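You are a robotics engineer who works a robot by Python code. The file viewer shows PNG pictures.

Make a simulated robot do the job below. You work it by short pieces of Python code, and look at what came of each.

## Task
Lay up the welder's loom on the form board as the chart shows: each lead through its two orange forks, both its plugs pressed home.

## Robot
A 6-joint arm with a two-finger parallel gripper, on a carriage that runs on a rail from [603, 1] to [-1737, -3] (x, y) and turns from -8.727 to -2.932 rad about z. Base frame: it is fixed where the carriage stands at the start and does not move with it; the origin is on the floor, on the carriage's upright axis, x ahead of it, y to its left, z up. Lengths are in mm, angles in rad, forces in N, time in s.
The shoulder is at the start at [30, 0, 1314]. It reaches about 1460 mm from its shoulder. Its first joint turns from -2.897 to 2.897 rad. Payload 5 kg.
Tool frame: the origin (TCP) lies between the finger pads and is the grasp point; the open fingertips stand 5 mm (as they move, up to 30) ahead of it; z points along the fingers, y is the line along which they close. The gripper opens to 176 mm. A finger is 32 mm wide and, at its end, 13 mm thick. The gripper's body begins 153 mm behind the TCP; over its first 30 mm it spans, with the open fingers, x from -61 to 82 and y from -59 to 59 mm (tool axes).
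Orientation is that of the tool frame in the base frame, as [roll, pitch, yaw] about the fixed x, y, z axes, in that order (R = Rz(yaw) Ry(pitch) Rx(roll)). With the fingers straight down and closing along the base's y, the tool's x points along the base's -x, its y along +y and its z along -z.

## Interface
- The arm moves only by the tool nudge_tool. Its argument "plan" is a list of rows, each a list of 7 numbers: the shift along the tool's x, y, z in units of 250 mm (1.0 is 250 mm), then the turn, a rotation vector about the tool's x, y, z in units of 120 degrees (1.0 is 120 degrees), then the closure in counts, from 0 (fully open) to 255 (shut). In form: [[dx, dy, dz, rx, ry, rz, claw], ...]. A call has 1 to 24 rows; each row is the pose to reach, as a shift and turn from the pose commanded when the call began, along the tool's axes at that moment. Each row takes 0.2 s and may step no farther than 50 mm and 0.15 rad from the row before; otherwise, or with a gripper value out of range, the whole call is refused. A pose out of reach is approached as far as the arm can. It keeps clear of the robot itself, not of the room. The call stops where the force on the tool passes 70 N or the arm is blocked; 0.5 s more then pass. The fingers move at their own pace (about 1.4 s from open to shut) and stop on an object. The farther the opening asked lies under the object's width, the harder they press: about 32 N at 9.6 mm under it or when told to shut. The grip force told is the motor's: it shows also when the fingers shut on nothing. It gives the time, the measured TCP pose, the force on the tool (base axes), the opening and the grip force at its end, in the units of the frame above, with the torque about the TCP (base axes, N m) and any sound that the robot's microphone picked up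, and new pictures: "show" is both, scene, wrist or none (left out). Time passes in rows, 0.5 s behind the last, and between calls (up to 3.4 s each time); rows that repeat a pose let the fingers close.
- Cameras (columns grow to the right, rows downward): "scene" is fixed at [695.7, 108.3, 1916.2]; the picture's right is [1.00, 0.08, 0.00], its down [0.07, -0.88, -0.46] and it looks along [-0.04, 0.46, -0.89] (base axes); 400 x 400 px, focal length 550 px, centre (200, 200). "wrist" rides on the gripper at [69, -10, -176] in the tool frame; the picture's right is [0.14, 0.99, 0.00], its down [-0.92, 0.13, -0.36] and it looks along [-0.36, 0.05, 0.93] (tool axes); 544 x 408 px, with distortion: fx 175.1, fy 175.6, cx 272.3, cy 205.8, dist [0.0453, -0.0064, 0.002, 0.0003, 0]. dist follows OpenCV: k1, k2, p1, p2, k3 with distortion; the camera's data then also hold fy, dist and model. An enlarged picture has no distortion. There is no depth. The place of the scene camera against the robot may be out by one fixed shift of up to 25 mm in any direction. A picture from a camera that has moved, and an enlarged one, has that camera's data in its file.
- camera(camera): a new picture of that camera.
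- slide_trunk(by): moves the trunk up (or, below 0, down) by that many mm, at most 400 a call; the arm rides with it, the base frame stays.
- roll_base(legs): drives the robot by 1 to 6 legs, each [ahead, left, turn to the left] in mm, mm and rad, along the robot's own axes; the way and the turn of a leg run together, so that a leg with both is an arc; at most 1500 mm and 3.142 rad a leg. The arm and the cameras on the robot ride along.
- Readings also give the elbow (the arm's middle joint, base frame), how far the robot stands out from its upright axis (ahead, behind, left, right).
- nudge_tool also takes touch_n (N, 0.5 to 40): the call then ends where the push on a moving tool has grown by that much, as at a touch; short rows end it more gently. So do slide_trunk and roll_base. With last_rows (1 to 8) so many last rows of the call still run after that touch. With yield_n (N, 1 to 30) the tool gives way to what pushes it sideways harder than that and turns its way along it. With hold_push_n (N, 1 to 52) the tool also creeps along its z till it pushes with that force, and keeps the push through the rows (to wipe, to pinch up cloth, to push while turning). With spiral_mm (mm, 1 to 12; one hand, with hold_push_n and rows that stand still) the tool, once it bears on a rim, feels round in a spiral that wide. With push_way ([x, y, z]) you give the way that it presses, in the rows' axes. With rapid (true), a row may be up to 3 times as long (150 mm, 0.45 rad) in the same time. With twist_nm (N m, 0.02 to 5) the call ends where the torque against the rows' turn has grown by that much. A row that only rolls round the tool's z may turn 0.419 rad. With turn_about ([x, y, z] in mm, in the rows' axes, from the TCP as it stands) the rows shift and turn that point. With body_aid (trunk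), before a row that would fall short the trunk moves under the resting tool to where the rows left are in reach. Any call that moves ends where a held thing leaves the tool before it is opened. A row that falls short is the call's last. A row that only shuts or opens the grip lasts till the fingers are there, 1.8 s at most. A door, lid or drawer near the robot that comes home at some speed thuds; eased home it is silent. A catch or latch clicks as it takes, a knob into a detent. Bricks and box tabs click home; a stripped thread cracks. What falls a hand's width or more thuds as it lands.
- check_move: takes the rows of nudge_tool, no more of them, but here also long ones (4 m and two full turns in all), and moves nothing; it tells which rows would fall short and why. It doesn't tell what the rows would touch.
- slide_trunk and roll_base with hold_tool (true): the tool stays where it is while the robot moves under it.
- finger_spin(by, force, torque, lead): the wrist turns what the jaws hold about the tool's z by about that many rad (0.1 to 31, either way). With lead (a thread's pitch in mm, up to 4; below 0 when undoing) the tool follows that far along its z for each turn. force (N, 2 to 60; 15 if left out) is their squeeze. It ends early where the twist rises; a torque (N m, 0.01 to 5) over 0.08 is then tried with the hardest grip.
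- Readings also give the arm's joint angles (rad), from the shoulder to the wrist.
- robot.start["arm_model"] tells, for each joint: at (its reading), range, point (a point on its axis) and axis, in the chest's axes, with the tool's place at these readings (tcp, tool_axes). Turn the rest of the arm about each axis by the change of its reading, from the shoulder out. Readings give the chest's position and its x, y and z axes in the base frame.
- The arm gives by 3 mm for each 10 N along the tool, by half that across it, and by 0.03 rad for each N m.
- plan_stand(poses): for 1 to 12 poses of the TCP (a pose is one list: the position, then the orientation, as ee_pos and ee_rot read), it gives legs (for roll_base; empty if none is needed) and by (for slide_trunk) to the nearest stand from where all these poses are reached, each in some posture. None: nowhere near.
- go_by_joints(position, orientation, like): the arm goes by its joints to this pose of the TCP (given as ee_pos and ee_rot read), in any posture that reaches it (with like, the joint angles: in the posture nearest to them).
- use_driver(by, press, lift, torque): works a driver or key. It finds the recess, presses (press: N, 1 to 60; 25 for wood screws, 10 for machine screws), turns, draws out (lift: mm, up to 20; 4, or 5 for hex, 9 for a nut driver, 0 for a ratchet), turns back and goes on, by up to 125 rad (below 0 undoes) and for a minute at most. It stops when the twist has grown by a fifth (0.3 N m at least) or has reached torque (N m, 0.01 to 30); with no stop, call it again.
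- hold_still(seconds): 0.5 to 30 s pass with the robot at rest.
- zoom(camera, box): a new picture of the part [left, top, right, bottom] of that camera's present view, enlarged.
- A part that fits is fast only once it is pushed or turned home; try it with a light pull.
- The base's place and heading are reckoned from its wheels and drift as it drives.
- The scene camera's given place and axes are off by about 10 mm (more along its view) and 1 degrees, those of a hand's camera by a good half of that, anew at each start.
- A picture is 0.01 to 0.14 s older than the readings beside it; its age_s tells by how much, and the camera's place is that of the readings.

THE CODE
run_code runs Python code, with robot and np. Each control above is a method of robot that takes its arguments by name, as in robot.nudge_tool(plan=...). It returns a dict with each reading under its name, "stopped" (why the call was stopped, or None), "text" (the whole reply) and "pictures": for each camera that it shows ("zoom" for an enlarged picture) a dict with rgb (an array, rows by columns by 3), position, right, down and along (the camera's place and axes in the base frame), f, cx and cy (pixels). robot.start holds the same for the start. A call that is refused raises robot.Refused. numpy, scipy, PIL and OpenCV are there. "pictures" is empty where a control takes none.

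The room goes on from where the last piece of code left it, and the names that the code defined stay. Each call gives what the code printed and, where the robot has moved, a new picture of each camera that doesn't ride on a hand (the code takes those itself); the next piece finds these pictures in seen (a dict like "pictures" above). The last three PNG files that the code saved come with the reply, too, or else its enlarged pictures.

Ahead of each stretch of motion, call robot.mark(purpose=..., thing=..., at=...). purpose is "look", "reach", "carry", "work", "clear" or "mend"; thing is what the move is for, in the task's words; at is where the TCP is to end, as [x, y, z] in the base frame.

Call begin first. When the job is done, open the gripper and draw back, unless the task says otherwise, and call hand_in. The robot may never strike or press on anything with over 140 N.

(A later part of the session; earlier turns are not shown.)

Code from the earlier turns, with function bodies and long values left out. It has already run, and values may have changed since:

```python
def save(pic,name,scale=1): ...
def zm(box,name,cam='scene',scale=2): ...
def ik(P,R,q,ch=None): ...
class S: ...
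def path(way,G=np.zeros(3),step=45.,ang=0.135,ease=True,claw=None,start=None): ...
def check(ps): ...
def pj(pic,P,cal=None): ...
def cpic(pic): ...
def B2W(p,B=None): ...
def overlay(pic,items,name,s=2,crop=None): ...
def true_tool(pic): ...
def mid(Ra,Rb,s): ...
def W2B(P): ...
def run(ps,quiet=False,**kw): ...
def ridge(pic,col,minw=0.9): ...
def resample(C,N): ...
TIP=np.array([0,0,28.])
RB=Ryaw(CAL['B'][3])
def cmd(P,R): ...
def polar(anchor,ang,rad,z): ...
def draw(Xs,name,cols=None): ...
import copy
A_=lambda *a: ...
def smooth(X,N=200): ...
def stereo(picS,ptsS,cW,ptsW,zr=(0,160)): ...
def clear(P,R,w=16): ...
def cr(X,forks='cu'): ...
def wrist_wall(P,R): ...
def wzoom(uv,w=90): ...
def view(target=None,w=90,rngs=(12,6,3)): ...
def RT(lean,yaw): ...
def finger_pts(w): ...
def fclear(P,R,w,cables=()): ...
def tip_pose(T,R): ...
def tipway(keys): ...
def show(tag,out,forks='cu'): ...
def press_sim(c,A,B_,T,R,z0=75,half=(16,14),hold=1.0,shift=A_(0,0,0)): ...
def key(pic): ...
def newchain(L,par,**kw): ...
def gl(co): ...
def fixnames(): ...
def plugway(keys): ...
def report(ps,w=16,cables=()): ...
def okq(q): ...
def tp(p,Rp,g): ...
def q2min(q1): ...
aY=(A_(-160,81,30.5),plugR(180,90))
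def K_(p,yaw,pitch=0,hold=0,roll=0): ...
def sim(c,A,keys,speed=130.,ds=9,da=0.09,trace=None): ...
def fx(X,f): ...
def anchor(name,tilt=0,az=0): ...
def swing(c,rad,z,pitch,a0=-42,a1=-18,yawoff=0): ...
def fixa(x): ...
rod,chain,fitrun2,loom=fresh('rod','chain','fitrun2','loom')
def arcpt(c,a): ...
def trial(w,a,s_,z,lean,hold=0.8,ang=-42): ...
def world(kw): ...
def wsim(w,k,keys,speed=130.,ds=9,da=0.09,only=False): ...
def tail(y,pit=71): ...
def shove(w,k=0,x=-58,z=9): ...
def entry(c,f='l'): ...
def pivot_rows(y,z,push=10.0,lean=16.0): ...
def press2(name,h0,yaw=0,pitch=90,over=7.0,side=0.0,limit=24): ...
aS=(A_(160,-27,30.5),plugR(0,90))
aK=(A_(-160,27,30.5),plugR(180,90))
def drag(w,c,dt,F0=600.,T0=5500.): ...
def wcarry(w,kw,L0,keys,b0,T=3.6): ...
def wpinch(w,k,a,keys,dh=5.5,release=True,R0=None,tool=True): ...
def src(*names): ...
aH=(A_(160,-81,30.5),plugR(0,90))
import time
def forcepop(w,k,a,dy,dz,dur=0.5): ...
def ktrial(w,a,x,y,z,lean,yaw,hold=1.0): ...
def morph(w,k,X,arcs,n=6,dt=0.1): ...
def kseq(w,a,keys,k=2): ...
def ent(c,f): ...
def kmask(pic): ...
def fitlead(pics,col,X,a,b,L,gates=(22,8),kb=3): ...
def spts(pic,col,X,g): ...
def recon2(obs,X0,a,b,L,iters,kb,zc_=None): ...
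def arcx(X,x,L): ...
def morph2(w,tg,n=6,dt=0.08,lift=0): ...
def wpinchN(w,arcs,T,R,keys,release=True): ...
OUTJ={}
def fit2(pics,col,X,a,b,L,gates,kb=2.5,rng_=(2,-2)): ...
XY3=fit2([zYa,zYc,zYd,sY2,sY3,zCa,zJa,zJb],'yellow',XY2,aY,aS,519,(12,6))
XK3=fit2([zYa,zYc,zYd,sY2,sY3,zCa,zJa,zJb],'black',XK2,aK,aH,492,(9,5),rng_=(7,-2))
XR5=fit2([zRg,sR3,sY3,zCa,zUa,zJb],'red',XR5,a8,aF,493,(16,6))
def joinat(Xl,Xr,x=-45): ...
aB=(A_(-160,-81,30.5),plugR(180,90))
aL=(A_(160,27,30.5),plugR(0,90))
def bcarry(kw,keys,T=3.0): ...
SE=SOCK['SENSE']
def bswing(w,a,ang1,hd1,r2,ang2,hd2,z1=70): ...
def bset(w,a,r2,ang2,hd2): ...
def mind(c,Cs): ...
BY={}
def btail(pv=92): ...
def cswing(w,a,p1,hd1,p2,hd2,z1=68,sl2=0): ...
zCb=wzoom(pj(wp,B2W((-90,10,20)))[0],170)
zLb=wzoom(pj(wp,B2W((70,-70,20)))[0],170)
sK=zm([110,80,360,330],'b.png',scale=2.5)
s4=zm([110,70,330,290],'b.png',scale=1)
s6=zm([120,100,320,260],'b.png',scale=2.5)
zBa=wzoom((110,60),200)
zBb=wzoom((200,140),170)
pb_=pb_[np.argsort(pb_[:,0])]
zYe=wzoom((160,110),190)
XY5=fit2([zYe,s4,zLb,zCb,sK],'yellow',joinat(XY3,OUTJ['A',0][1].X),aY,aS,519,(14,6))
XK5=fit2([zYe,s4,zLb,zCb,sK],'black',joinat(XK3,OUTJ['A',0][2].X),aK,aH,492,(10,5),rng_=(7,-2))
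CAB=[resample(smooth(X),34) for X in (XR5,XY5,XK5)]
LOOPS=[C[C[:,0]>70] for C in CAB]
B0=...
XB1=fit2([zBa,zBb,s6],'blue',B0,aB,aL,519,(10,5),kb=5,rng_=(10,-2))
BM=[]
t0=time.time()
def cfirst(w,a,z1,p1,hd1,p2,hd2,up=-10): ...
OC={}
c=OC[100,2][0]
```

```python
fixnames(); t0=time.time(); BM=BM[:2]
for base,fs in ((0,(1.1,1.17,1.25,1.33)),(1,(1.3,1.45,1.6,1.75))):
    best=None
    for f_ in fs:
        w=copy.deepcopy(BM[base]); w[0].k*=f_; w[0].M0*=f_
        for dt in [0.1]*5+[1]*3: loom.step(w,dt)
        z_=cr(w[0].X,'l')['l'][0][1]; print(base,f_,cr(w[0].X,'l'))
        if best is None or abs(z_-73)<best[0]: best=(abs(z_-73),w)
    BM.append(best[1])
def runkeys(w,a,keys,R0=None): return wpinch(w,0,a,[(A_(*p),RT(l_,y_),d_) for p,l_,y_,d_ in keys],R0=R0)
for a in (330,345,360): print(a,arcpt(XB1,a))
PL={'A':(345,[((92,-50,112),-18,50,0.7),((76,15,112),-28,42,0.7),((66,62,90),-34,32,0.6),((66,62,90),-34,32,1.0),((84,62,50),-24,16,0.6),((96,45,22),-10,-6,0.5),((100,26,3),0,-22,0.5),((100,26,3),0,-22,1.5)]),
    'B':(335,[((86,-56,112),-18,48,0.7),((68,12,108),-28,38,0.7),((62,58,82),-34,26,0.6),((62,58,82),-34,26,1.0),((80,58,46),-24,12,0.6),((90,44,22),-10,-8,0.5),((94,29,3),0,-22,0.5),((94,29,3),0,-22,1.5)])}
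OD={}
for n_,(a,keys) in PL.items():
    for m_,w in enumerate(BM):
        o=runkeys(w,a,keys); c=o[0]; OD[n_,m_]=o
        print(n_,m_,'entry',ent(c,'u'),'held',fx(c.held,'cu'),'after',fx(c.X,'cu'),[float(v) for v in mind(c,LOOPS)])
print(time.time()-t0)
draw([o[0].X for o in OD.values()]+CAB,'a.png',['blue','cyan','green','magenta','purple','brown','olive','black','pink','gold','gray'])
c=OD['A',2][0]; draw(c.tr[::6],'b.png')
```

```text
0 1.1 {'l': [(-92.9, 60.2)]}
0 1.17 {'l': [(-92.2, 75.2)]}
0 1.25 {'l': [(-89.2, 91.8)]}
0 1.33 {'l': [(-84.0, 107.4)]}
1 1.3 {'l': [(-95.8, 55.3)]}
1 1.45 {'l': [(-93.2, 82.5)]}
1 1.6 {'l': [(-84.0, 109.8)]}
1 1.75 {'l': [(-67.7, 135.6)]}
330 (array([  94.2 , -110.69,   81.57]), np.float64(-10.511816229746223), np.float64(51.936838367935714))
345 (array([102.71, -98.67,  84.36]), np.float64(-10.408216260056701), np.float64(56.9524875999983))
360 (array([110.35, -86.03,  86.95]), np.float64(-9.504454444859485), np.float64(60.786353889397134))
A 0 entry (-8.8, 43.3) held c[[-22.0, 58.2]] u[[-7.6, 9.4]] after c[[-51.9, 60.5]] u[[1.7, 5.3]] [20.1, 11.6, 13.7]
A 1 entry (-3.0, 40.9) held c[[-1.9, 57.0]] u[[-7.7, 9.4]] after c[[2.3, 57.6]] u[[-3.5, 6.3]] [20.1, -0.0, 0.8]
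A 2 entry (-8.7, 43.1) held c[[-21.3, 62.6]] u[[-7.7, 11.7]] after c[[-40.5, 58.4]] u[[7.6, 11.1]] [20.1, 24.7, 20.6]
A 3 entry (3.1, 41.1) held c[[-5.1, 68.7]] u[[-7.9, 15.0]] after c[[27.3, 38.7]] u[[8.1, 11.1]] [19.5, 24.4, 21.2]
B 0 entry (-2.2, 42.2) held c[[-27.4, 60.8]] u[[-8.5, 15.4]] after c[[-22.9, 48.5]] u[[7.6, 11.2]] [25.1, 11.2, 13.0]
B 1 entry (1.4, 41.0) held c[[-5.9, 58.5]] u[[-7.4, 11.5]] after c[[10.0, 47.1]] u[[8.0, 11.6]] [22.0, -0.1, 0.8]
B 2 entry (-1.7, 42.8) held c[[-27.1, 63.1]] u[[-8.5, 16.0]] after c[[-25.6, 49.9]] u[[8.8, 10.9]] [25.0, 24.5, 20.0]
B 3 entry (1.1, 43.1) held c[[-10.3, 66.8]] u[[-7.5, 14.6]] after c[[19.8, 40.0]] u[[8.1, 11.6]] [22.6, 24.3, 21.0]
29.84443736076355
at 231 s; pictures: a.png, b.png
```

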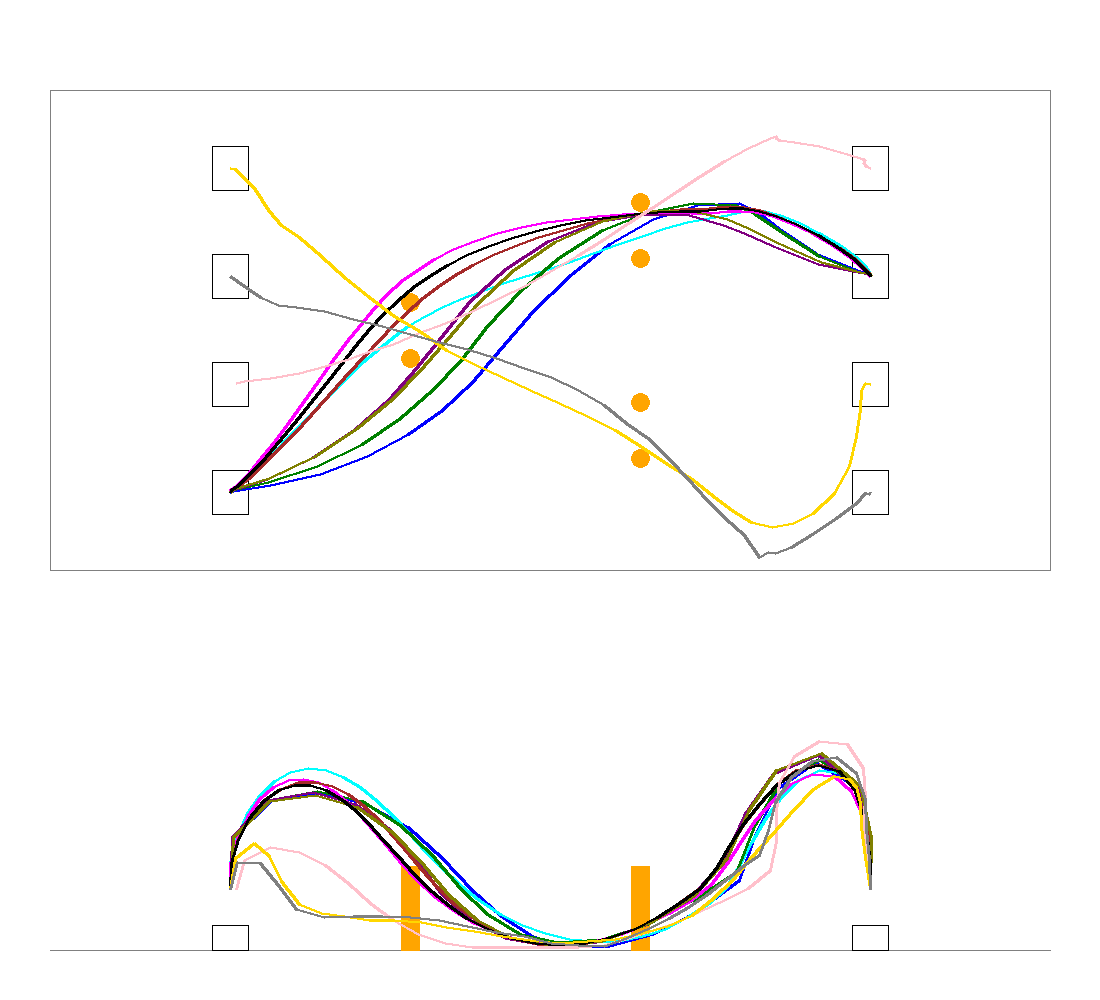

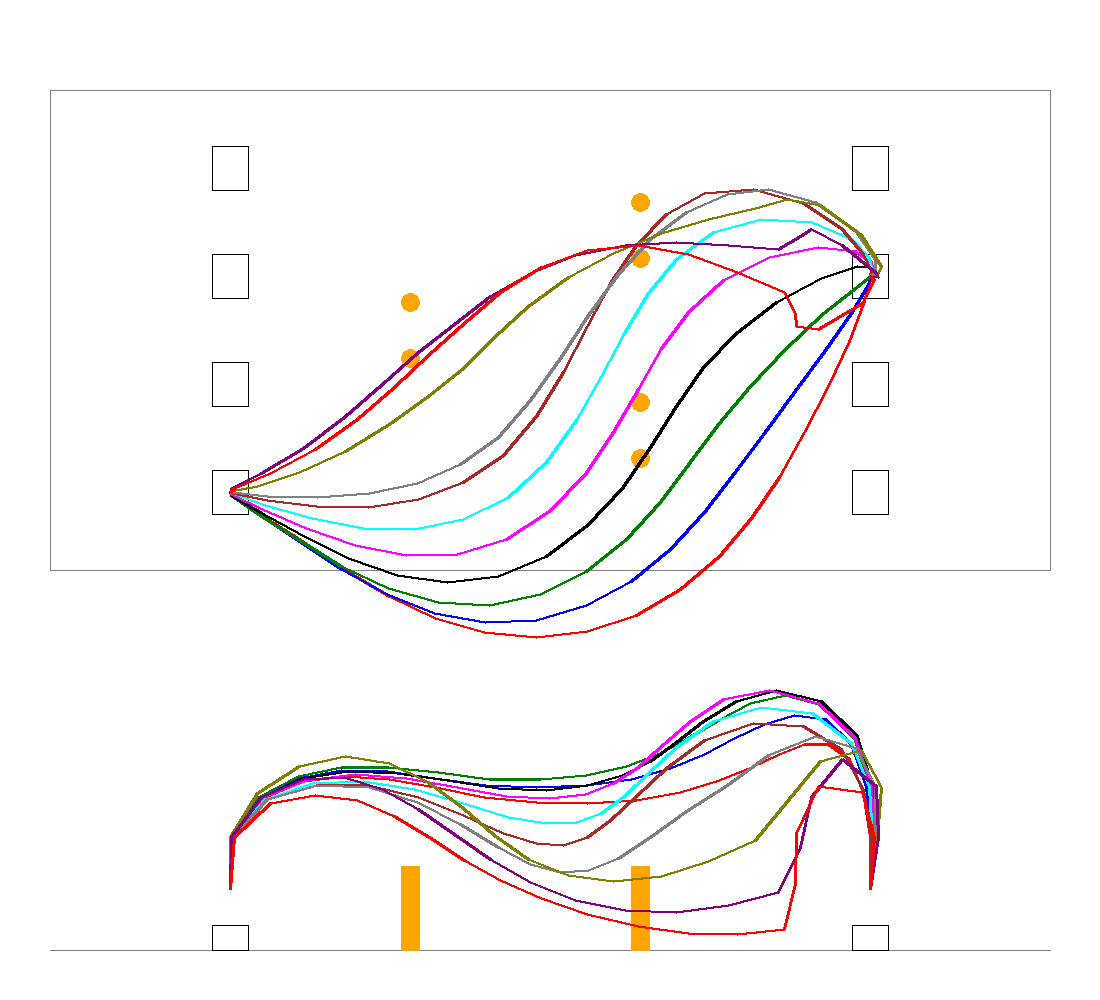

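```python
fixnames(); t0=time.time()
pre_=[((90,-52,112),-18,50,0.7),((72,14,110),-28,40,0.7),((64,60,85),-34,28,0.6),((64,60,85),-34,28,1.0),((82,60,48),-24,14,0.6)]
OD={}
for fin in [((100,26,3),-22),((102,36,3),-12),((104,44,3),-4),((96,12,3),-38),((108,34,3),-22),((112,42,3),-12)]:
    (x,y,z),hd=fin; keys=pre_+[(((82+2*x)/3,(60+y)/2,22),-10,(14+hd)/2,0.5),((x,y,z),0,hd,0.5),((x,y,z),0,hd,1.5)]
    for m_ in (2,3):
        o=runkeys(BM[m_],342,keys); c=o[0]; OD[fin,m_]=o
        Rf=RT(0,hd); Q=(smooth(c.X)-A_(x,y,z))@Rf; k=(abs(Q[:,0])<18)&(Q[:,2]>-90)
        P,R=tip_pose(A_(x,y,z),Rf)
        print(fin,m_,'entry',ent(c,'u'),'after',fx(c.X,'cu'),'lead in tool y',Q[k,1].min().round(),Q[k,1].max().round(),'red/yellow at w=4,45,58',[[float(v) for kk,v in fclear(P,R,w_,CAB[:2]).items() if kk[:3]=='cab'] for w_ in (4,45,58)])
print(time.time()-t0)
draw([o[0].X for (f_,m_),o in OD.items() if m_==2]+CAB,'a.png',['blue','cyan','green','magenta','purple','brown','pink','gold','gray'])
```

```text
restored best
((100, 26, 3), -22) 2 entry (-3.3, 43.8) after c[[-55.4, 64.5]] u[[-0.3, 7.5]] lead in tool y 20.0 24.0 red/yellow at w=4,45,58 [[29.5, 51.0], [15.6, 50.8], [10.6, 51.3]]
((100, 26, 3), -22) 3 entry (2.3, 40.7) after c[[21.5, 42.0]] u[[7.7, 11.2]] lead in tool y 29.0 33.0 red/yellow at w=4,45,58 [[29.5, 51.0], [15.6, 50.8], [10.6, 51.3]]
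((102, 36, 3), -12) 2 entry (-3.3, 43.8) after c[[-41.9, 64.3]] u[[4.4, 9.5]] lead in tool y 20.0 33.0 red/yellow at w=4,45,58 [[22.9, 49.8], [7.8, 44.9], [1.4, 44.5]]
((102, 36, 3), -12) 3 entry (2.3, 40.7) after c[[21.1, 43.6]] u[[8.0, 11.5]] lead in tool y 26.0 29.0 red/yellow at w=4,45,58 [[22.9, 49.8], [7.8, 44.9], [1.4, 44.5]]
((104, 44, 3), -4) 2 entry (-3.3, 43.8) after c[[-42.4, 59.9]] u[[3.0, 4.1]] lead in tool y 17.0 31.0 red/yellow at w=4,45,58 [[17.8, 51.8], [-1.3, 40.0], [-1.8, 37.7]]
((104, 44, 3), -4) 3 entry (2.3, 40.7) after c[[8.0, 45.8]] u[[7.7, 11.6]] lead in tool y 24.0 30.0 red/yellow at w=4,45,58 [[17.8, 51.8], [-1.3, 40.0], [-1.8, 37.7]]
((96, 12, 3), -38) 2 entry (-3.3, 43.8) after c[[-52.9, 52.9]] u[[4.4, 21.1]] lead in tool y 34.0 35.0 red/yellow at w=4,45,58 [[41.4, 50.6], [29.0, 43.9], [22.9, 39.2]]
((96, 12, 3), -38) 3 entry (2.3, 40.7) after c[[5.5, 37.9]] u[[7.7, 23.0]] lead in tool y 42.0 43.0 red/yellow at w=4,45,58 [[41.4, 50.6], [29.0, 43.9], [22.9, 39.2]]
((108, 34, 3), -22) 2 entry (-3.3, 43.8) after c[[-47.0, 61.1]] u[[0.5, 4.5]] lead in tool y 12.0 20.0 red/yellow at w=4,45,58 [[24.4, 47.6], [7.3, 46.3], [0.9, 46.3]]
((108, 34, 3), -22) 3 entry (2.3, 40.7) after c[[21.4, 46.0]] u[[8.1, 11.2]] lead in tool y 23.0 25.0 red/yellow at w=4,45,58 [[24.4, 47.6], [7.3, 46.3], [0.9, 46.3]]
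((112, 42, 3), -12) 2 entry (-3.3, 43.8) after c[[-34.1, 59.1]] u[[8.5, 11.9]] lead in tool y 15.0 33.0 red/yellow at w=4,45,58 [[19.5, 46.3], [0.3, 37.7], [-1.2, 36.6]]
((112, 42, 3), -12) 3 entry (2.3, 40.7) after c[[9.7, 47.9]] u[[7.8, 12.3]] lead in tool y 21.0 29.0 red/yellow at w=4,45,58 [[19.5, 46.3], [0.3, 37.7], [-1.2, 36.6]]
41.25514507293701
at 231 s; pictures: a.png
```

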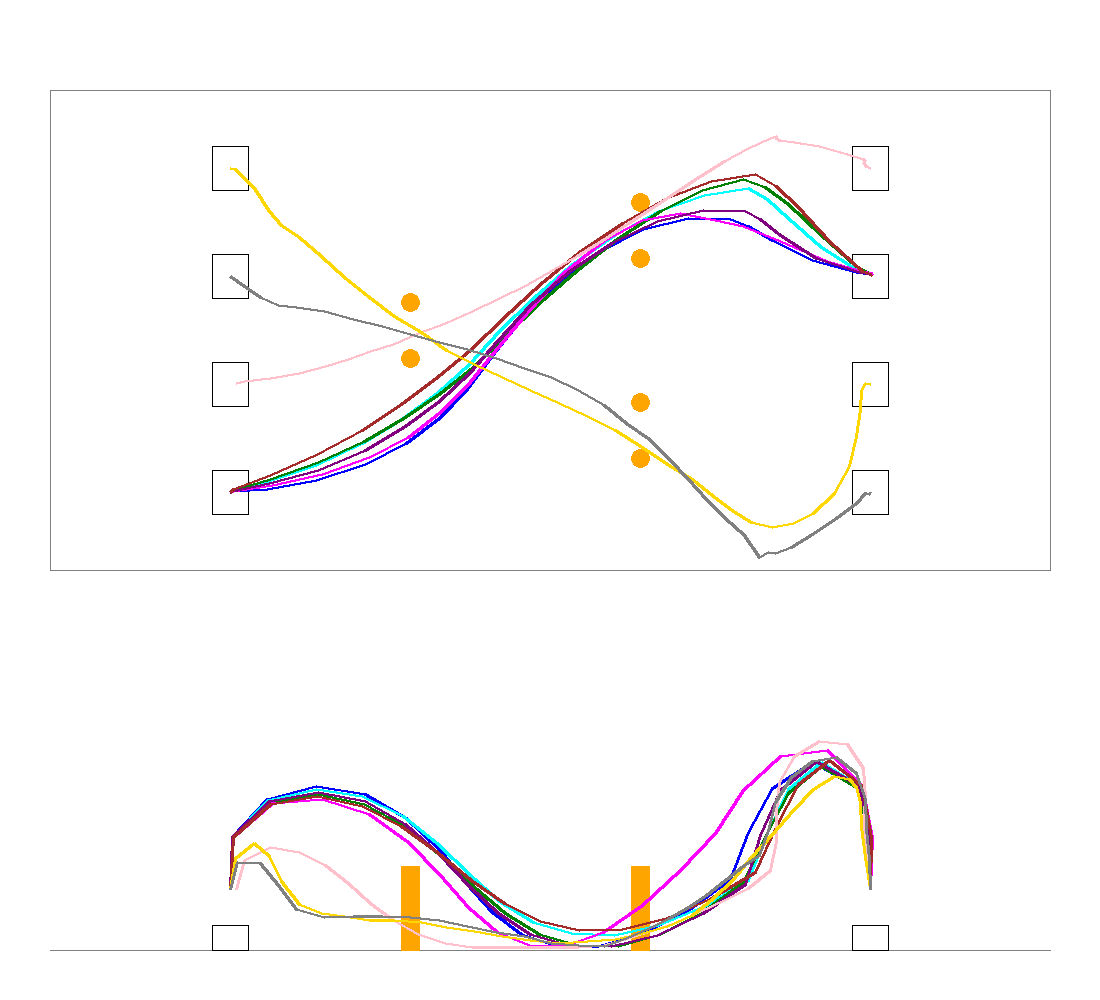

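```python
fixnames()
p,sl_,hd_=arcpt(XB1,342); Rk=RT(sl_,hd_); Tk=p+5.5*Rk[:,2]; print(p,sl_,hd_)
S.off=(A_(1.6,-1.0,0.8),np.eye(3))
Pseat=S.seat+[0,0,0.0]; R0b=RB.T@S.R; T0=W2B(Pseat+S.off[0]+S.R@TIP); print(T0)
way=tipway([(T0+[7,0,26],R0b),(T0+[13,1,78],RT(10,0)),(A_(168,-2,124),mid(RT(10,0),Rk,0.25)),(A_(124,-68,132),mid(RT(10,0),Rk,0.75)),(Tk-30*Rk[:,2],Rk)])
ps=path(way,G=TIP,step=32,ang=0.125,start=(Pseat,S.R)); ps=[(p_,r_,c_) for (p_,r_,_),c_ in zip(ps,[213]*4+[218]+[222]*20)]
report(ps,27,[XB1,XY5,XK5,XR5]); print([wrist_wall(p_,r_)[0] for p_,r_,c_ in ps])
for T,l_,y_ in ((Tk,sl_,hd_),((90,-52,112),-18,50),((72,14,110),-28,40),((64,60,85),-34,28),((82,60,48),-24,14),((98,45,22),-10,-4),((106,31,3),0,-22)):
    P,R=cmd(*tip_pose(A_(*T),RT(l_,y_))); print(clear(P,R,4),[float(v) for v in fclear(P,R,23 if T is Tk else 4,CAB).values()],ik(P,R,np.array(S.last['joint angles']))[0])
```

```text
[ 101.11 -101.15   83.82] -10.485412854058678 55.94774030107466
[173.97  26.8   17.2 ]
[179.  27.  34.] 213 {'chart': 91, 'wall': 11, 'posts': 114, 'board': 29, 'table': 41} {'cab0': 11.8, 'cab1': 25.8, 'cab2': 68.0, 'cab3': 20.3} [0.14 1.   0.21 1.31 0.78]
[184.  27.  64.] 213 {'chart': 102, 'wall': 20, 'posts': 123, 'board': 61, 'table': 73} {'cab0': 14.9, 'cab1': 33.1, 'cab2': 76.3, 'cab3': 28.4} [0.14 1.   0.18 1.32 0.8 ]
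[187.  28.  95.] 213 {'chart': 116, 'wall': 31, 'posts': 135, 'board': 93, 'table': 105} {'cab0': 29.1, 'cab1': 48.6, 'cab2': 85.8, 'cab3': 34.1} [0.12 1.02 0.14 1.29 0.82]
[181.  18. 113.] 213 {'chart': 133, 'wall': 44, 'posts': 137, 'board': 111, 'table': 123} {'cab0': 37.1, 'cab1': 51.8, 'cab2': 80.2, 'cab3': 46.2} [0.11 1.1  0.11 1.24 0.72]
[169.  -0. 124.] 218 {'chart': 153, 'wall': 64, 'posts': 134, 'board': 122, 'table': 134} {'cab0': 39.3, 'cab1': 48.9, 'cab2': 67.0, 'cab3': 64.7} [0.11 1.2  0.09 1.17 0.61]
[159. -15. 127.] 222 {'chart': 168, 'wall': 83, 'posts': 129, 'board': 126, 'table': 138} {'cab0': 38.4, 'cab1': 45.1, 'cab2': 55.3, 'cab3': 76.2} [0.1  1.3  0.07 1.09 0.51]
[149. -31. 129.] 222 {'chart': 183, 'wall': 104, 'posts': 120, 'board': 129, 'table': 141} {'cab0': 38.1, 'cab1': 42.7, 'cab2': 44.7, 'cab3': 90.5} [0.1  1.4  0.05 1.   0.41]
[139. -46. 131.] 222 {'chart': 198, 'wall': 126, 'posts': 113, 'board': 130, 'table': 142} {'cab0': 39.0, 'cab1': 41.7, 'cab2': 37.4, 'cab3': 107.4} [0.09 1.49 0.04 0.92 0.3 ]
[128. -62. 132.] 222 {'chart': 214, 'wall': 148, 'posts': 107, 'board': 130, 'table': 142} {'cab0': 40.1, 'cab1': 42.3, 'cab2': 33.2, 'cab3': 126.2} [0.09 1.58 0.03 0.83 0.19]
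[116. -79. 129.] 222 {'chart': 228, 'wall': 171, 'posts': 97, 'board': 126, 'table': 138} {'cab0': 38.7, 'cab1': 41.2, 'cab2': 30.3, 'cab3': 145.8} [0.09 1.68 0.02 0.74 0.08]
[104. -97. 115.] 222 {'chart': 239, 'wall': 194, 'posts': 82, 'board': 112, 'table': 124} {'cab0': 29.7, 'cab1': 33.7, 'cab2': 20.0, 'cab3': 165.3} [ 0.09  1.78  0.02  0.63 -0.04]
[  99. -105.  108.] 222 {'chart': 244, 'wall': 202, 'posts': 77, 'board': 105, 'table': 117} {'cab0': 25.6, 'cab1': 31.5, 'cab2': 15.6, 'cab3': 172.8} [ 0.09  1.82  0.03  0.58 -0.1 ]
every row is in reach
[16, 24, 43, 63, 88, 112, 134, 157, 179, 201, 222, 231]
{'chart': 234, 'wall': 200, 'posts': 60, 'board': 75, 'table': 87} [53.0, 74.7, 153.5, 5.1, -0.7] [ 0.09  0.59  0.    1.83  0.03  0.54 -0.1 ]
{'chart': 204, 'wall': 230, 'posts': 71, 'board': 106, 'table': 118} [69.9, 106.3, 129.6, 51.5, 49.8] [ 0.03  0.56  0.    1.85 -0.07  0.43  0.15]
{'chart': 145, 'wall': 270, 'posts': 65, 'board': 102, 'table': 114} [64.0, 101.7, 79.3, 91.8, 104.8] [-0.09  0.58  0.    1.87 -0.66  0.29  0.99]
{'chart': 94, 'wall': 280, 'posts': 34, 'board': 75, 'table': 87} [33.4, 75.3, 47.8, 115.3, 111.0] [-0.2   0.66  0.    1.82 -1.13  0.41  1.71]
{'chart': 76, 'wall': 263, 'posts': 17, 'board': 41, 'table': 53} [14.8, 40.7, 23.6, 96.0, 98.3] [-0.16  0.75  0.    1.63 -0.62  0.58  1.4 ]
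{'chart': 81, 'wall': 197, 'posts': 25, 'board': 18, 'table': 30} [24.7, 18.4, 14.6, 65.9, 87.3] [-0.08  0.83  0.    1.44 -0.22  0.81  1.29]
{'chart': 85, 'wall': 153, 'posts': 32, 'board': 2, 'table': 14} [31.9, 2.2, 24.9, 49.7, 77.4] [0.   0.87 0.   1.38 0.   0.89 1.37]
at 231 s; pictures: scene
```

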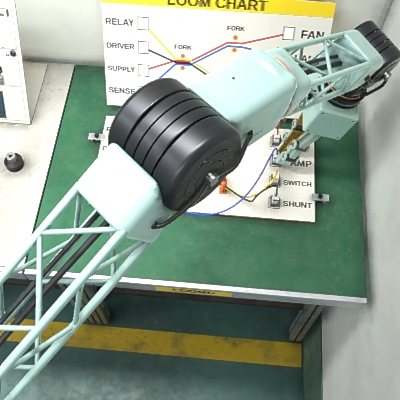

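```python
fixnames(); t0=time.time()
for a in (305,312,320,328,335,380,390,400):
    p,sl_,hd_=arcpt(XB1,a); R_=RT(sl_,hd_); P,R=tip_pose(p+5*R_[:,2],R_); print(a,p.round(),round(hd_),[[float(v) for kk,v in fclear(P,R,w_,CAB[1:]).items() if kk[:3]=='cab'] for w_ in (14,20)])
def csecond(w,a,p1,hd1,p2,hd2):
    p,sl_,hd_=arcpt(w[0],a); p1=A_(*p1,60); p2=A_(*p2,3)
    return wpinch(w,0,a,[(p1,RT(sl_*0.5,hd1),0.8),(p1,RT(sl_*0.5,hd1),0.8),((p1+p2)/2,RT(0,(hd1*2+hd2)/3),0.6),(p2,RT(0,hd2),0.6),(p2,RT(0,hd2),1.5)])
OE={}
for a,fin,hd in ((314,(90,38,3),-16),(320,(96,35,3),-20)):
    keys=[((70,-70,108),-16,44,0.7),((56,0,104),-26,36,0.7),((54,52,74),-32,26,0.6),((54,52,74),-32,26,1.0),((72,54,44),-22,12,0.6),((85,45,22),-10,-4,0.5),(fin,0,hd,0.5),(fin,0,hd,1.5)]
    for m_ in (2,3):
        o=runkeys(BM[m_],a,keys); c=o[0]; Rf=RT(0,hd); Q=(smooth(c.X)-A_(*fin))@Rf; k=(abs(Q[:,0])<18)&(Q[:,2]>-90)
        print('d first',a,m_,'entry',ent(c,'u'),'held',fx(c.held,'cu'),'after',fx(c.X,'cu'),'tool y',Q[k,1].max().round(),[float(v) for v in mind(c,LOOPS)])
        o2=csecond(o,95,(-112,-43),46,(-118,-58),48); c=o2[0]; OE[a,m_]=(o,o2); print('    then c: entry',ent(c,'c'),'held',fx(c.held,'cu'),'after',fx(c.X,'cu'))
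print(time.time()-t0)
draw([o[0][0].X for o in OE.values()]+[o[1][0].X for o in OE.values()]+CAB,'a.png',['blue','cyan','green','magenta','purple','brown','olive','black','pink','gold','gray'])
```

```text
305 [  78. -129.   77.] 43 [[31.8, 18.6], [32.4, 18.6]]
312 [  83. -124.   78.] 46 [[26.3, 11.6], [26.7, 11.4]]
320 [  88. -118.   80.] 48 [[20.3, 4.9], [20.3, 4.0]]
328 [  93. -112.   81.] 51 [[14.2, -1.0], [14.1, 0.1]]
335 [  97. -107.   82.] 54 [[10.1, -1.0], [9.5, -1.3]]
380 [119. -68.  90.] 65 [[2.1, 7.6], [0.1, 5.1]]
390 [123. -59.  91.] 67 [[3.5, 13.1], [0.7, 10.7]]
400 [127. -50.  91.] 68 [[4.9, 18.6], [2.2, 15.9]]
d first 314 2 entry (-2.8, 41.2) held c[[-26.4, 50.1]] u[[-7.7, 17.4]] after c[[-29.0, 45.8]] u[[7.9, 11.5]] tool y 19.0 [25.7, 24.1, 19.6]
    then c: entry (-22.3, 42.9) held c[[-1.4, 18.0]] u[[8.0, 20.6]] after c[[-0.9, 18.8]] u[[8.6, 20.8]]
d first 314 3 entry (-1.8, 41.4) held c[[-18.7, 55.6]] u[[-7.7, 15.2]] after c[[5.6, 42.4]] u[[7.9, 12.9]] tool y 28.0 [22.5, 23.9, 20.7]
    then c: entry None held c[[0.7, 19.9]] u[[7.4, 23.6]] after c[[1.8, 19.1]] u[[8.0, 23.0]]
d first 320 2 entry (-5.7, 42.6) held c[[-25.9, 48.4]] u[[-7.5, 15.6]] after c[[-30.6, 46.9]] u[[7.8, 11.4]] tool y 19.0 [26.2, 24.2, 20.0]
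    then c: entry (-23.0, 43.3) held c[[-0.9, 18.2]] u[[8.3, 19.6]] after c[[-0.8, 18.8]] u[[8.7, 19.6]]
d first 320 3 entry (-1.8, 40.5) held c[[-19.1, 54.3]] u[[-8.0, 14.0]] after c[[6.8, 45.6]] u[[8.0, 11.6]] tool y 27.0 [23.2, 24.3, 21.1]
    then c: entry (5.6, 43.3) held c[[0.8, 19.9]] u[[7.4, 21.2]] after c[[1.2, 18.5]] u[[8.1, 22.5]]
18.896120071411133
at 231 s; pictures: a.png
```

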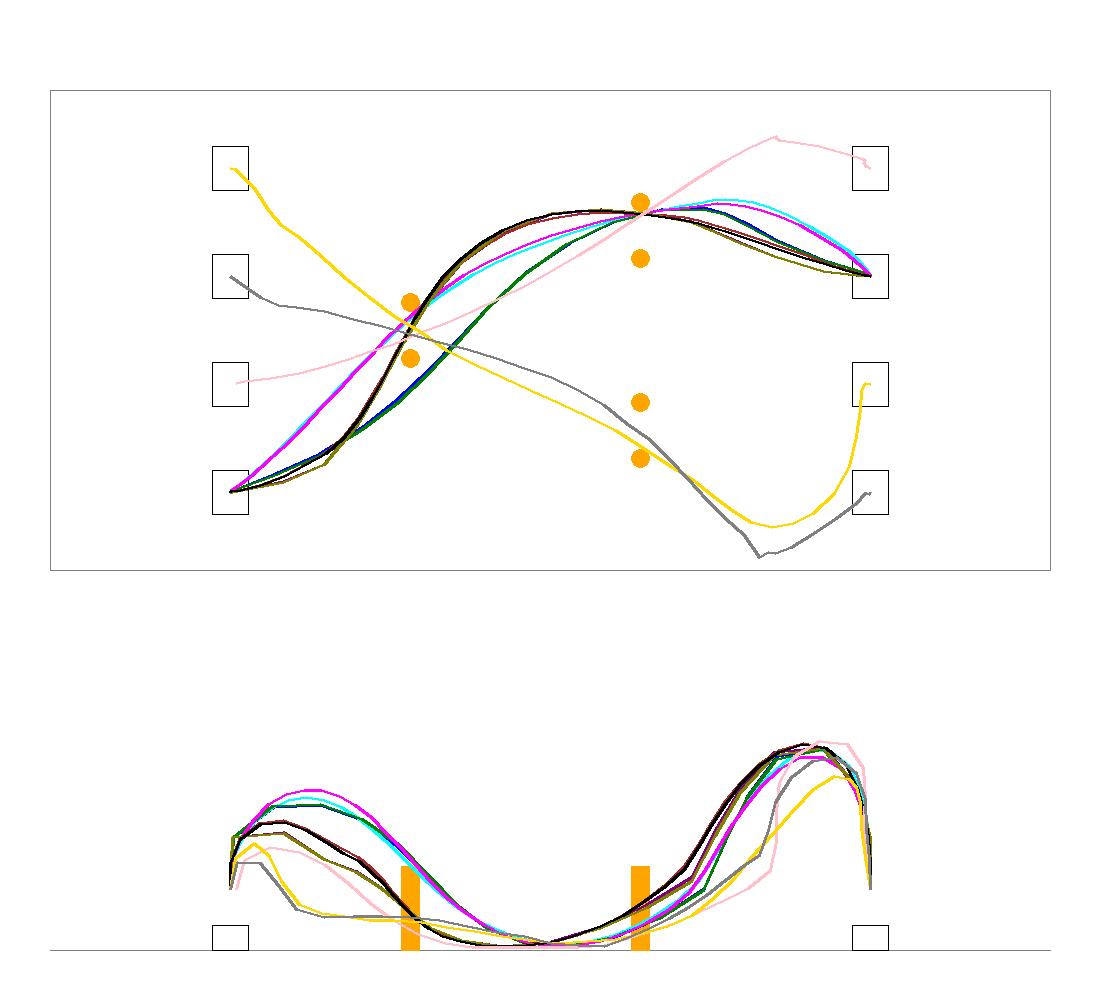

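```python
fixnames(); t0=time.time(); XX=[]
for par in [(88,(-116,-47),48,(-122,-56),42),(85,(-118,-48),50,(-122,-57),36),(95,(-112,-42),48,(-113,-52),40),(105,(-105,-36),46,(-106,-45),40),(100,(-108,-39),46,(-110,-48),32)]:
    for m_ in (2,3):
        o2=csecond(OE[320,m_][0],*par); c=o2[0]; XX.append(c.X); P,R=tip_pose(A_(*par[3],3),RT(0,par[4]))
        Q=(smooth(c.X)-A_(*par[3],3))@RT(0,par[4]); k=(abs(Q[:,0])<18)&(Q[:,2]>-90)
        print(par,m_,'held',fx(c.held,'cu'),'after',fx(c.X,'cu'),'tool y',Q[k,1].min().round(),Q[k,1].max().round(),'red',[float(fclear(P,R,w_,CAB[:1])['cab0']) for w_ in (4,20)])
print(time.time()-t0)
for m_ in (2,3):
    o=cfirst(BM[m_],100,82,(-108,-47),44,(-113,-54),42); c=o[0]; print('c first',ent(c,'c'),fx(c.X,'cu'),arcpt(c,342))
    p,sl_,hd_=arcpt(c,342)
    o2=runkeys(o,342,[((66,58,82),-32,12,0.8),((66,58,82),-32,12,0.8),((84,56,48),-22,6,0.6),((98,45,22),-10,-6,0.5),((106,31,3),0,-22,0.5),((106,31,3),0,-22,1.5)]); c=o2[0]; print('   then d',ent(c,'u'),fx(c.X,'cu')); XX.append(c.X)
draw(XX[::2]+CAB,'a.png',['blue','cyan','green','magenta','purple','black','pink','gold','gray'])
```

```text
(88, (-116, -47), 48, (-122, -56), 42) 2 held c[[1.4, 18.5]] u[[8.6, 15.0]] after c[[4.2, 17.0]] u[[9.1, 14.2]] tool y -7.0 -3.0 red [-1.2, -0.7]
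(88, (-116, -47), 48, (-122, -56), 42) 3 held c[[-1.9, 19.1]] u[[7.9, 14.3]] after c[[1.9, 18.7]] u[[8.1, 18.8]] tool y -6.0 -3.0 red [-1.2, -0.7]
(85, (-118, -48), 50, (-122, -57), 36) 2 held c[[1.0, 18.3]] u[[8.5, 14.4]] after c[[0.9, 18.3]] u[[9.0, 14.3]] tool y -10.0 -5.0 red [-1.1, -0.5]
(85, (-118, -48), 50, (-122, -57), 36) 3 held c[[0.9, 20.0]] u[[7.6, 11.9]] after c[[0.6, 18.8]] u[[7.8, 16.5]] tool y -8.0 -5.0 red [-1.1, -0.5]
(95, (-112, -42), 48, (-113, -52), 40) 2 held c[[-0.8, 17.9]] u[[9.3, 12.0]] after c[[-1.3, 19.5]] u[[9.2, 12.1]] tool y -9.0 -5.0 red [-0.5, -0.7]
(95, (-112, -42), 48, (-113, -52), 40) 3 held c[[-2.6, 19.6]] u[[8.0, 13.3]] after c[[2.7, 26.4]] u[[8.1, 13.6]] tool y -2.0 -0.0 red [-0.5, -0.7]
(105, (-105, -36), 46, (-106, -45), 40) 2 held c[[-4.0, 16.9]] u[[8.9, 18.8]] after c[[-2.5, 19.5]] u[[8.8, 17.9]] tool y -3.0 -0.0 red [-1.2, -0.8]
(105, (-105, -36), 46, (-106, -45), 40) 3 held c[[-1.6, 19.9]] u[[8.1, 13.5]] after c[[3.5, 26.3]] u[[8.1, 13.8]] tool y 1.0 4.0 red [-1.2, -0.8]
(100, (-108, -39), 46, (-110, -48), 32) 2 held c[[-4.5, 17.7]] u[[9.1, 15.5]] after c[[-1.7, 20.1]] u[[9.1, 14.9]] tool y -7.0 -2.0 red [-0.7, -0.4]
(100, (-108, -39), 46, (-110, -48), 32) 3 held c[[-3.2, 19.3]] u[[8.1, 14.4]] after c[[5.3, 23.3]] u[[7.8, 18.5]] tool y 3.0 12.0 red [-0.7, -0.4]
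12.75725769996643
c first (-2.8, 43.2) c[[-0.8, 17.1]] u[[32.3, 82.4]] (array([43.42, 82.52, 81.47]), np.float64(-30.32447359169024), np.float64(-7.5718290024559325))
   then d (1.5, 43.5) c[[-2.3, 19.2]] u[[9.2, 10.5]]
c first (6.2, 43.1) c[[2.9, 20.8]] u[[51.6, 49.0]] (array([ 55.38, 100.58,  57.86]), np.float64(-39.78601605300121), np.float64(-9.801413554512349))
   then d (3.4, 41.5) c[[4.6, 21.7]] u[[7.4, 11.8]]
at 231 s; pictures: a.png
```

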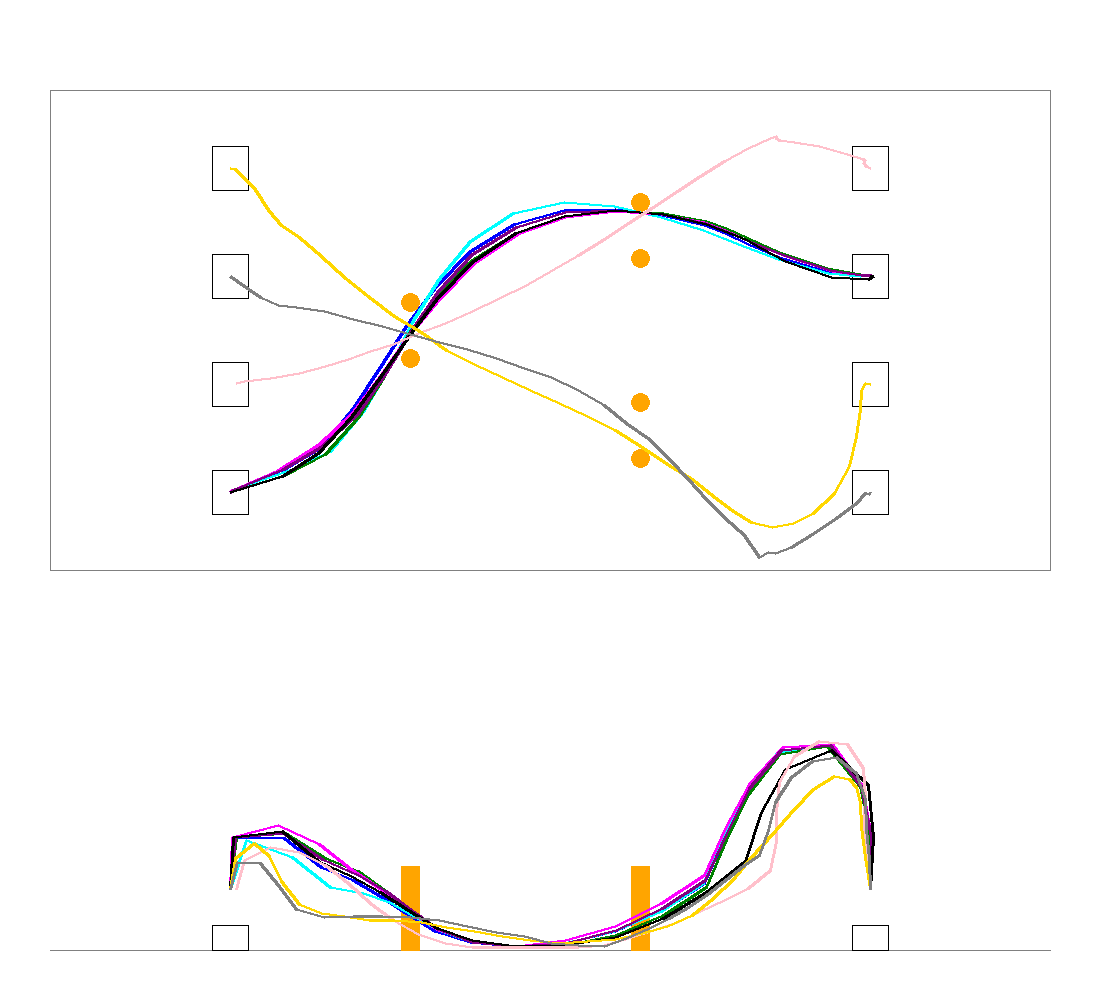

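```python
fixnames()
p,sl_,hd_=arcpt(XB1,316); Rk=RT(sl_,hd_); Tk=p+5.5*Rk[:,2]; print(p,sl_,hd_)
S.off=(A_(1.6,-1.0,0.8),np.eye(3))
Pseat=S.seat-[0,0,0.5]; R0b=RB.T@S.R; T0=W2B(Pseat+S.off[0]+S.R@TIP)
way=tipway([(T0+[6,0,26],RT(14,0)),(T0+[12,1,78],RT(9,0)),(A_(168,-2,124),mid(RT(9,0),Rk,0.25)),(A_(116,-80,134),mid(RT(9,0),Rk,0.75)),(Tk-42*Rk[:,2]+[2,2,0],Rk),(Tk-30*Rk[:,2],Rk)])
ps=path(way,G=TIP,step=34,ang=0.125,start=(Pseat,S.R)); ps=[(p_,r_,c_) for (p_,r_,_),c_ in zip(ps,[213]*4+[218]+[225]*20)]
cl_=[fclear(p_+S.off[0],r_,27,[XB1,XY5,XK5,XR5]) for p_,r_,c_ in ps]; print([float(min(c_.values())) for c_ in cl_],[clear(p_+S.off[0],r_)['wall'] for p_,r_,c_ in ps[:4]],[wrist_wall(p_,r_)[0] for p_,r_,c_ in ps[:4]])
assert min(min(c_.values()) for c_ in cl_)>8 and check(ps).startswith('every')
robot.mark(purpose='clear',thing='blue plug in LAMP',at=[float(v) for v in ps[2][0]])
r=run([(Pseat,S.R,255),(Pseat,S.R,213)]+ps[:3],quiet=True)
robot.mark(purpose='reach',thing='blue lead, to lay it into the upper fork',at=[float(v) for v in ps[-1][0]])
r=run(ps[3:])
wp,zc,zs=view(); Pt,Rt=true_tool(wp); save(wp,'w.png',2); s2=zm([110,100,320,260],'b.png',scale=2.5); wpK=wp
```

```text
[  85.25 -121.16   79.08] -10.102888828132704 47.259667047280864
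[11.7, 14.6, 30.6, 38.0, 38.5, 38.5, 36.7, 35.6, 36.2, 36.6, 25.4] [20, 27, 38, 56] [24, 36, 54, 80]
t 234.6 pos [740.5, 633.1, 962.8] rot [3.139, 0.179, -2.313] F [0.3, -0.5, 0.4] M [-0.03, -0.01, 0.01] w 20.9 gf 0.0 q [0.082, 0.534, 0.0, 1.881, -0.026, 0.546, 0.105] | stopped: None
    {"joints allow a turn about the tool's z of": [2.793, -3.142]}
   off cmd [ 1.3  -3.7  -0.58] [0.21 0.   0.16]
view: n 487 med 0.33 inl 0.95 dv [-0.86 -2.5  -0.25 -7.91  0.44  1.54]
true-cmd [ 1.24 -2.46 -1.12] [11.47 -3.86 -0.17] true-read [-0.05  1.25 -0.54]
at 235 s; pictures: scene, w.png, b.png
```

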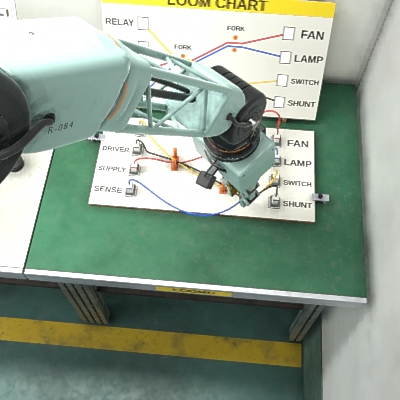

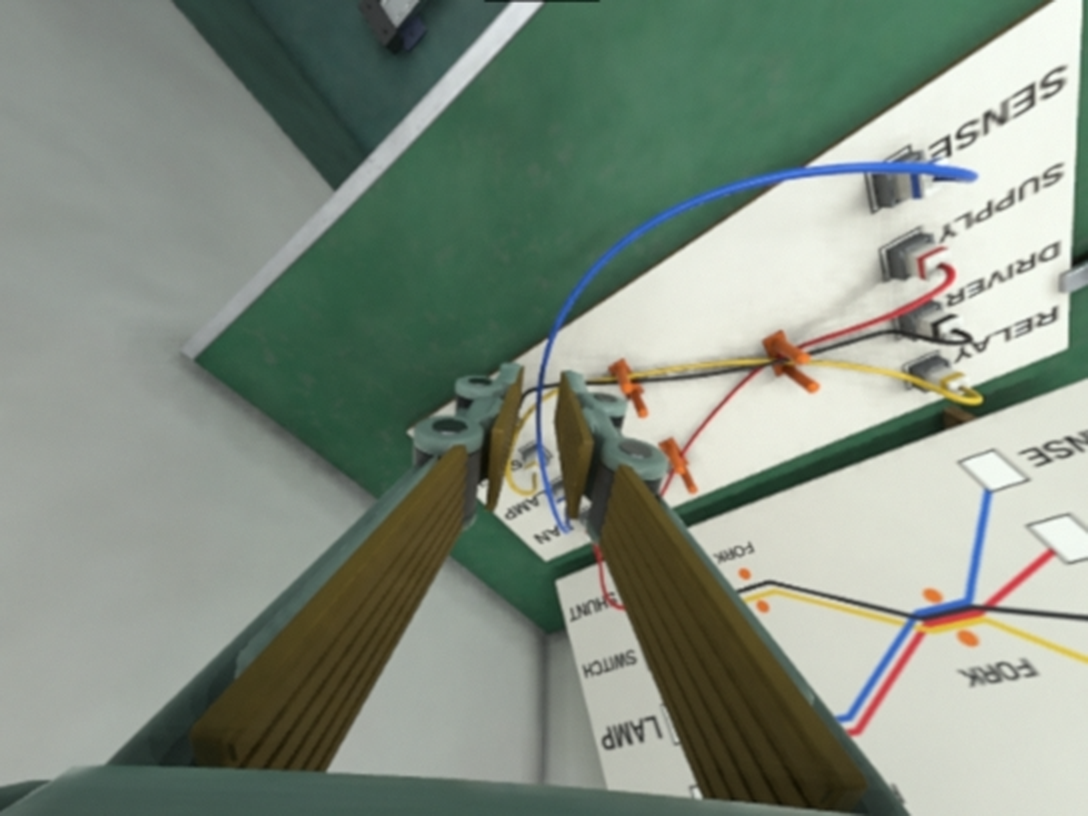

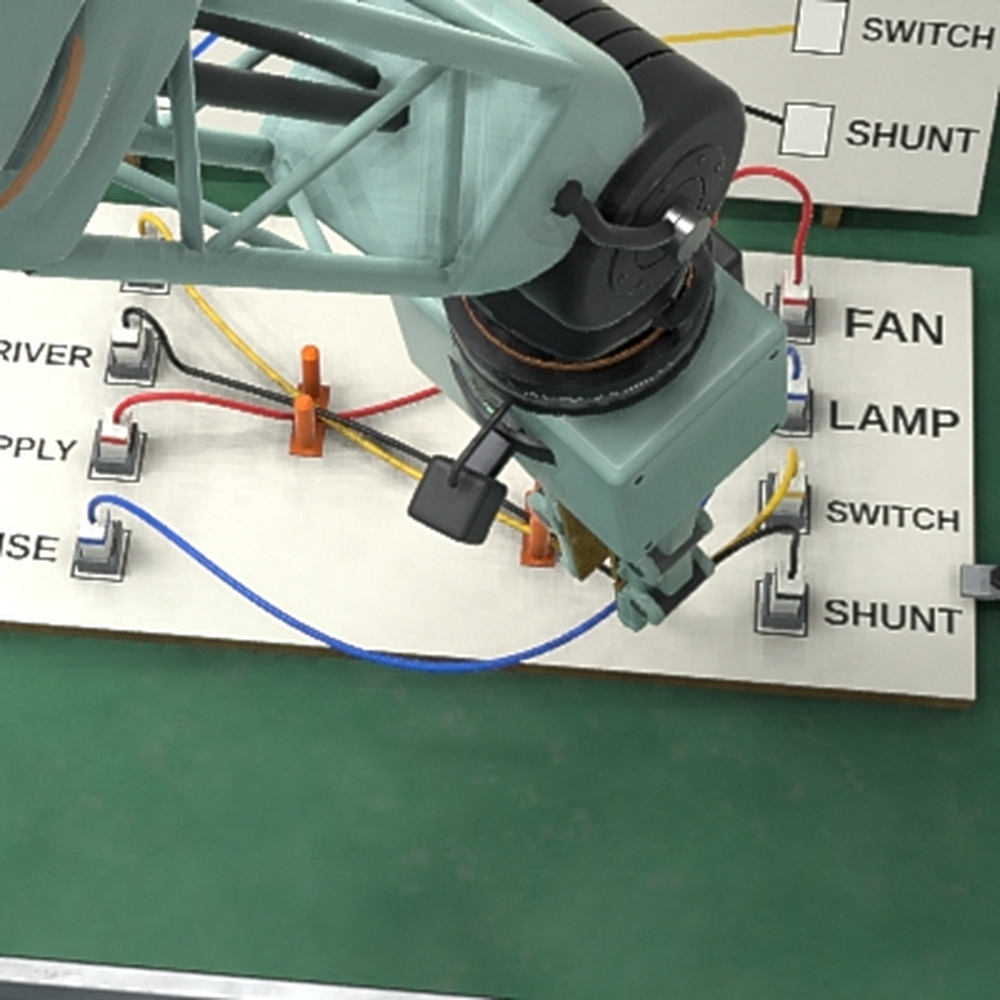

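```python
fixnames()
zBc=wzoom((275,205),110); zBd=wzoom((385,115),220)
XB2=fit2([zBa,zBb,s6,s2,zBc,zBd],'blue',XB1,aB,aL,519,(25,10,5),kb=4); 
Q=(B2W(smooth(XB2))-Pt)@Rt; k=(abs(Q[:,0])<22)&(Q[:,2]<80); print(Q[k][::2].round(1).tolist(), np.arange(200)[k][[0,-1]]*519/199)
P1=Pt+30*Rt[:,2]; print(fclear(P1,Rt,20,[XY5,XK5]))
overlay(zBc,[(pj(zBc,B2W(smooth(XB2))),(0,255,255)),(pj(zBc,B2W(smooth(XK5))),(255,0,255))],'b.png',2)
draw([XB2,XB1,BM[2][0].X,BM[3][0].X]+CAB,'a.png',['blue','green','magenta','cyan','pink','gold','gray'])
```

```text
[[20.2, 1.8, 50.5], [15.0, 1.2, 50.6], [9.8, 0.7, 50.7], [4.6, 0.5, 50.8], [-0.6, 0.4, 50.8], [-5.8, 0.5, 50.7], [-11.0, 0.7, 50.8], [-16.2, 1.1, 50.9], [-21.4, 1.7, 51.0]] [294.71 336.44]
{'posts': np.float64(54.9), 'board': np.float64(69.0), 'cab0': np.float64(22.6), 'cab1': np.float64(7.6)}
at 235 s; pictures: b.png, a.png
```

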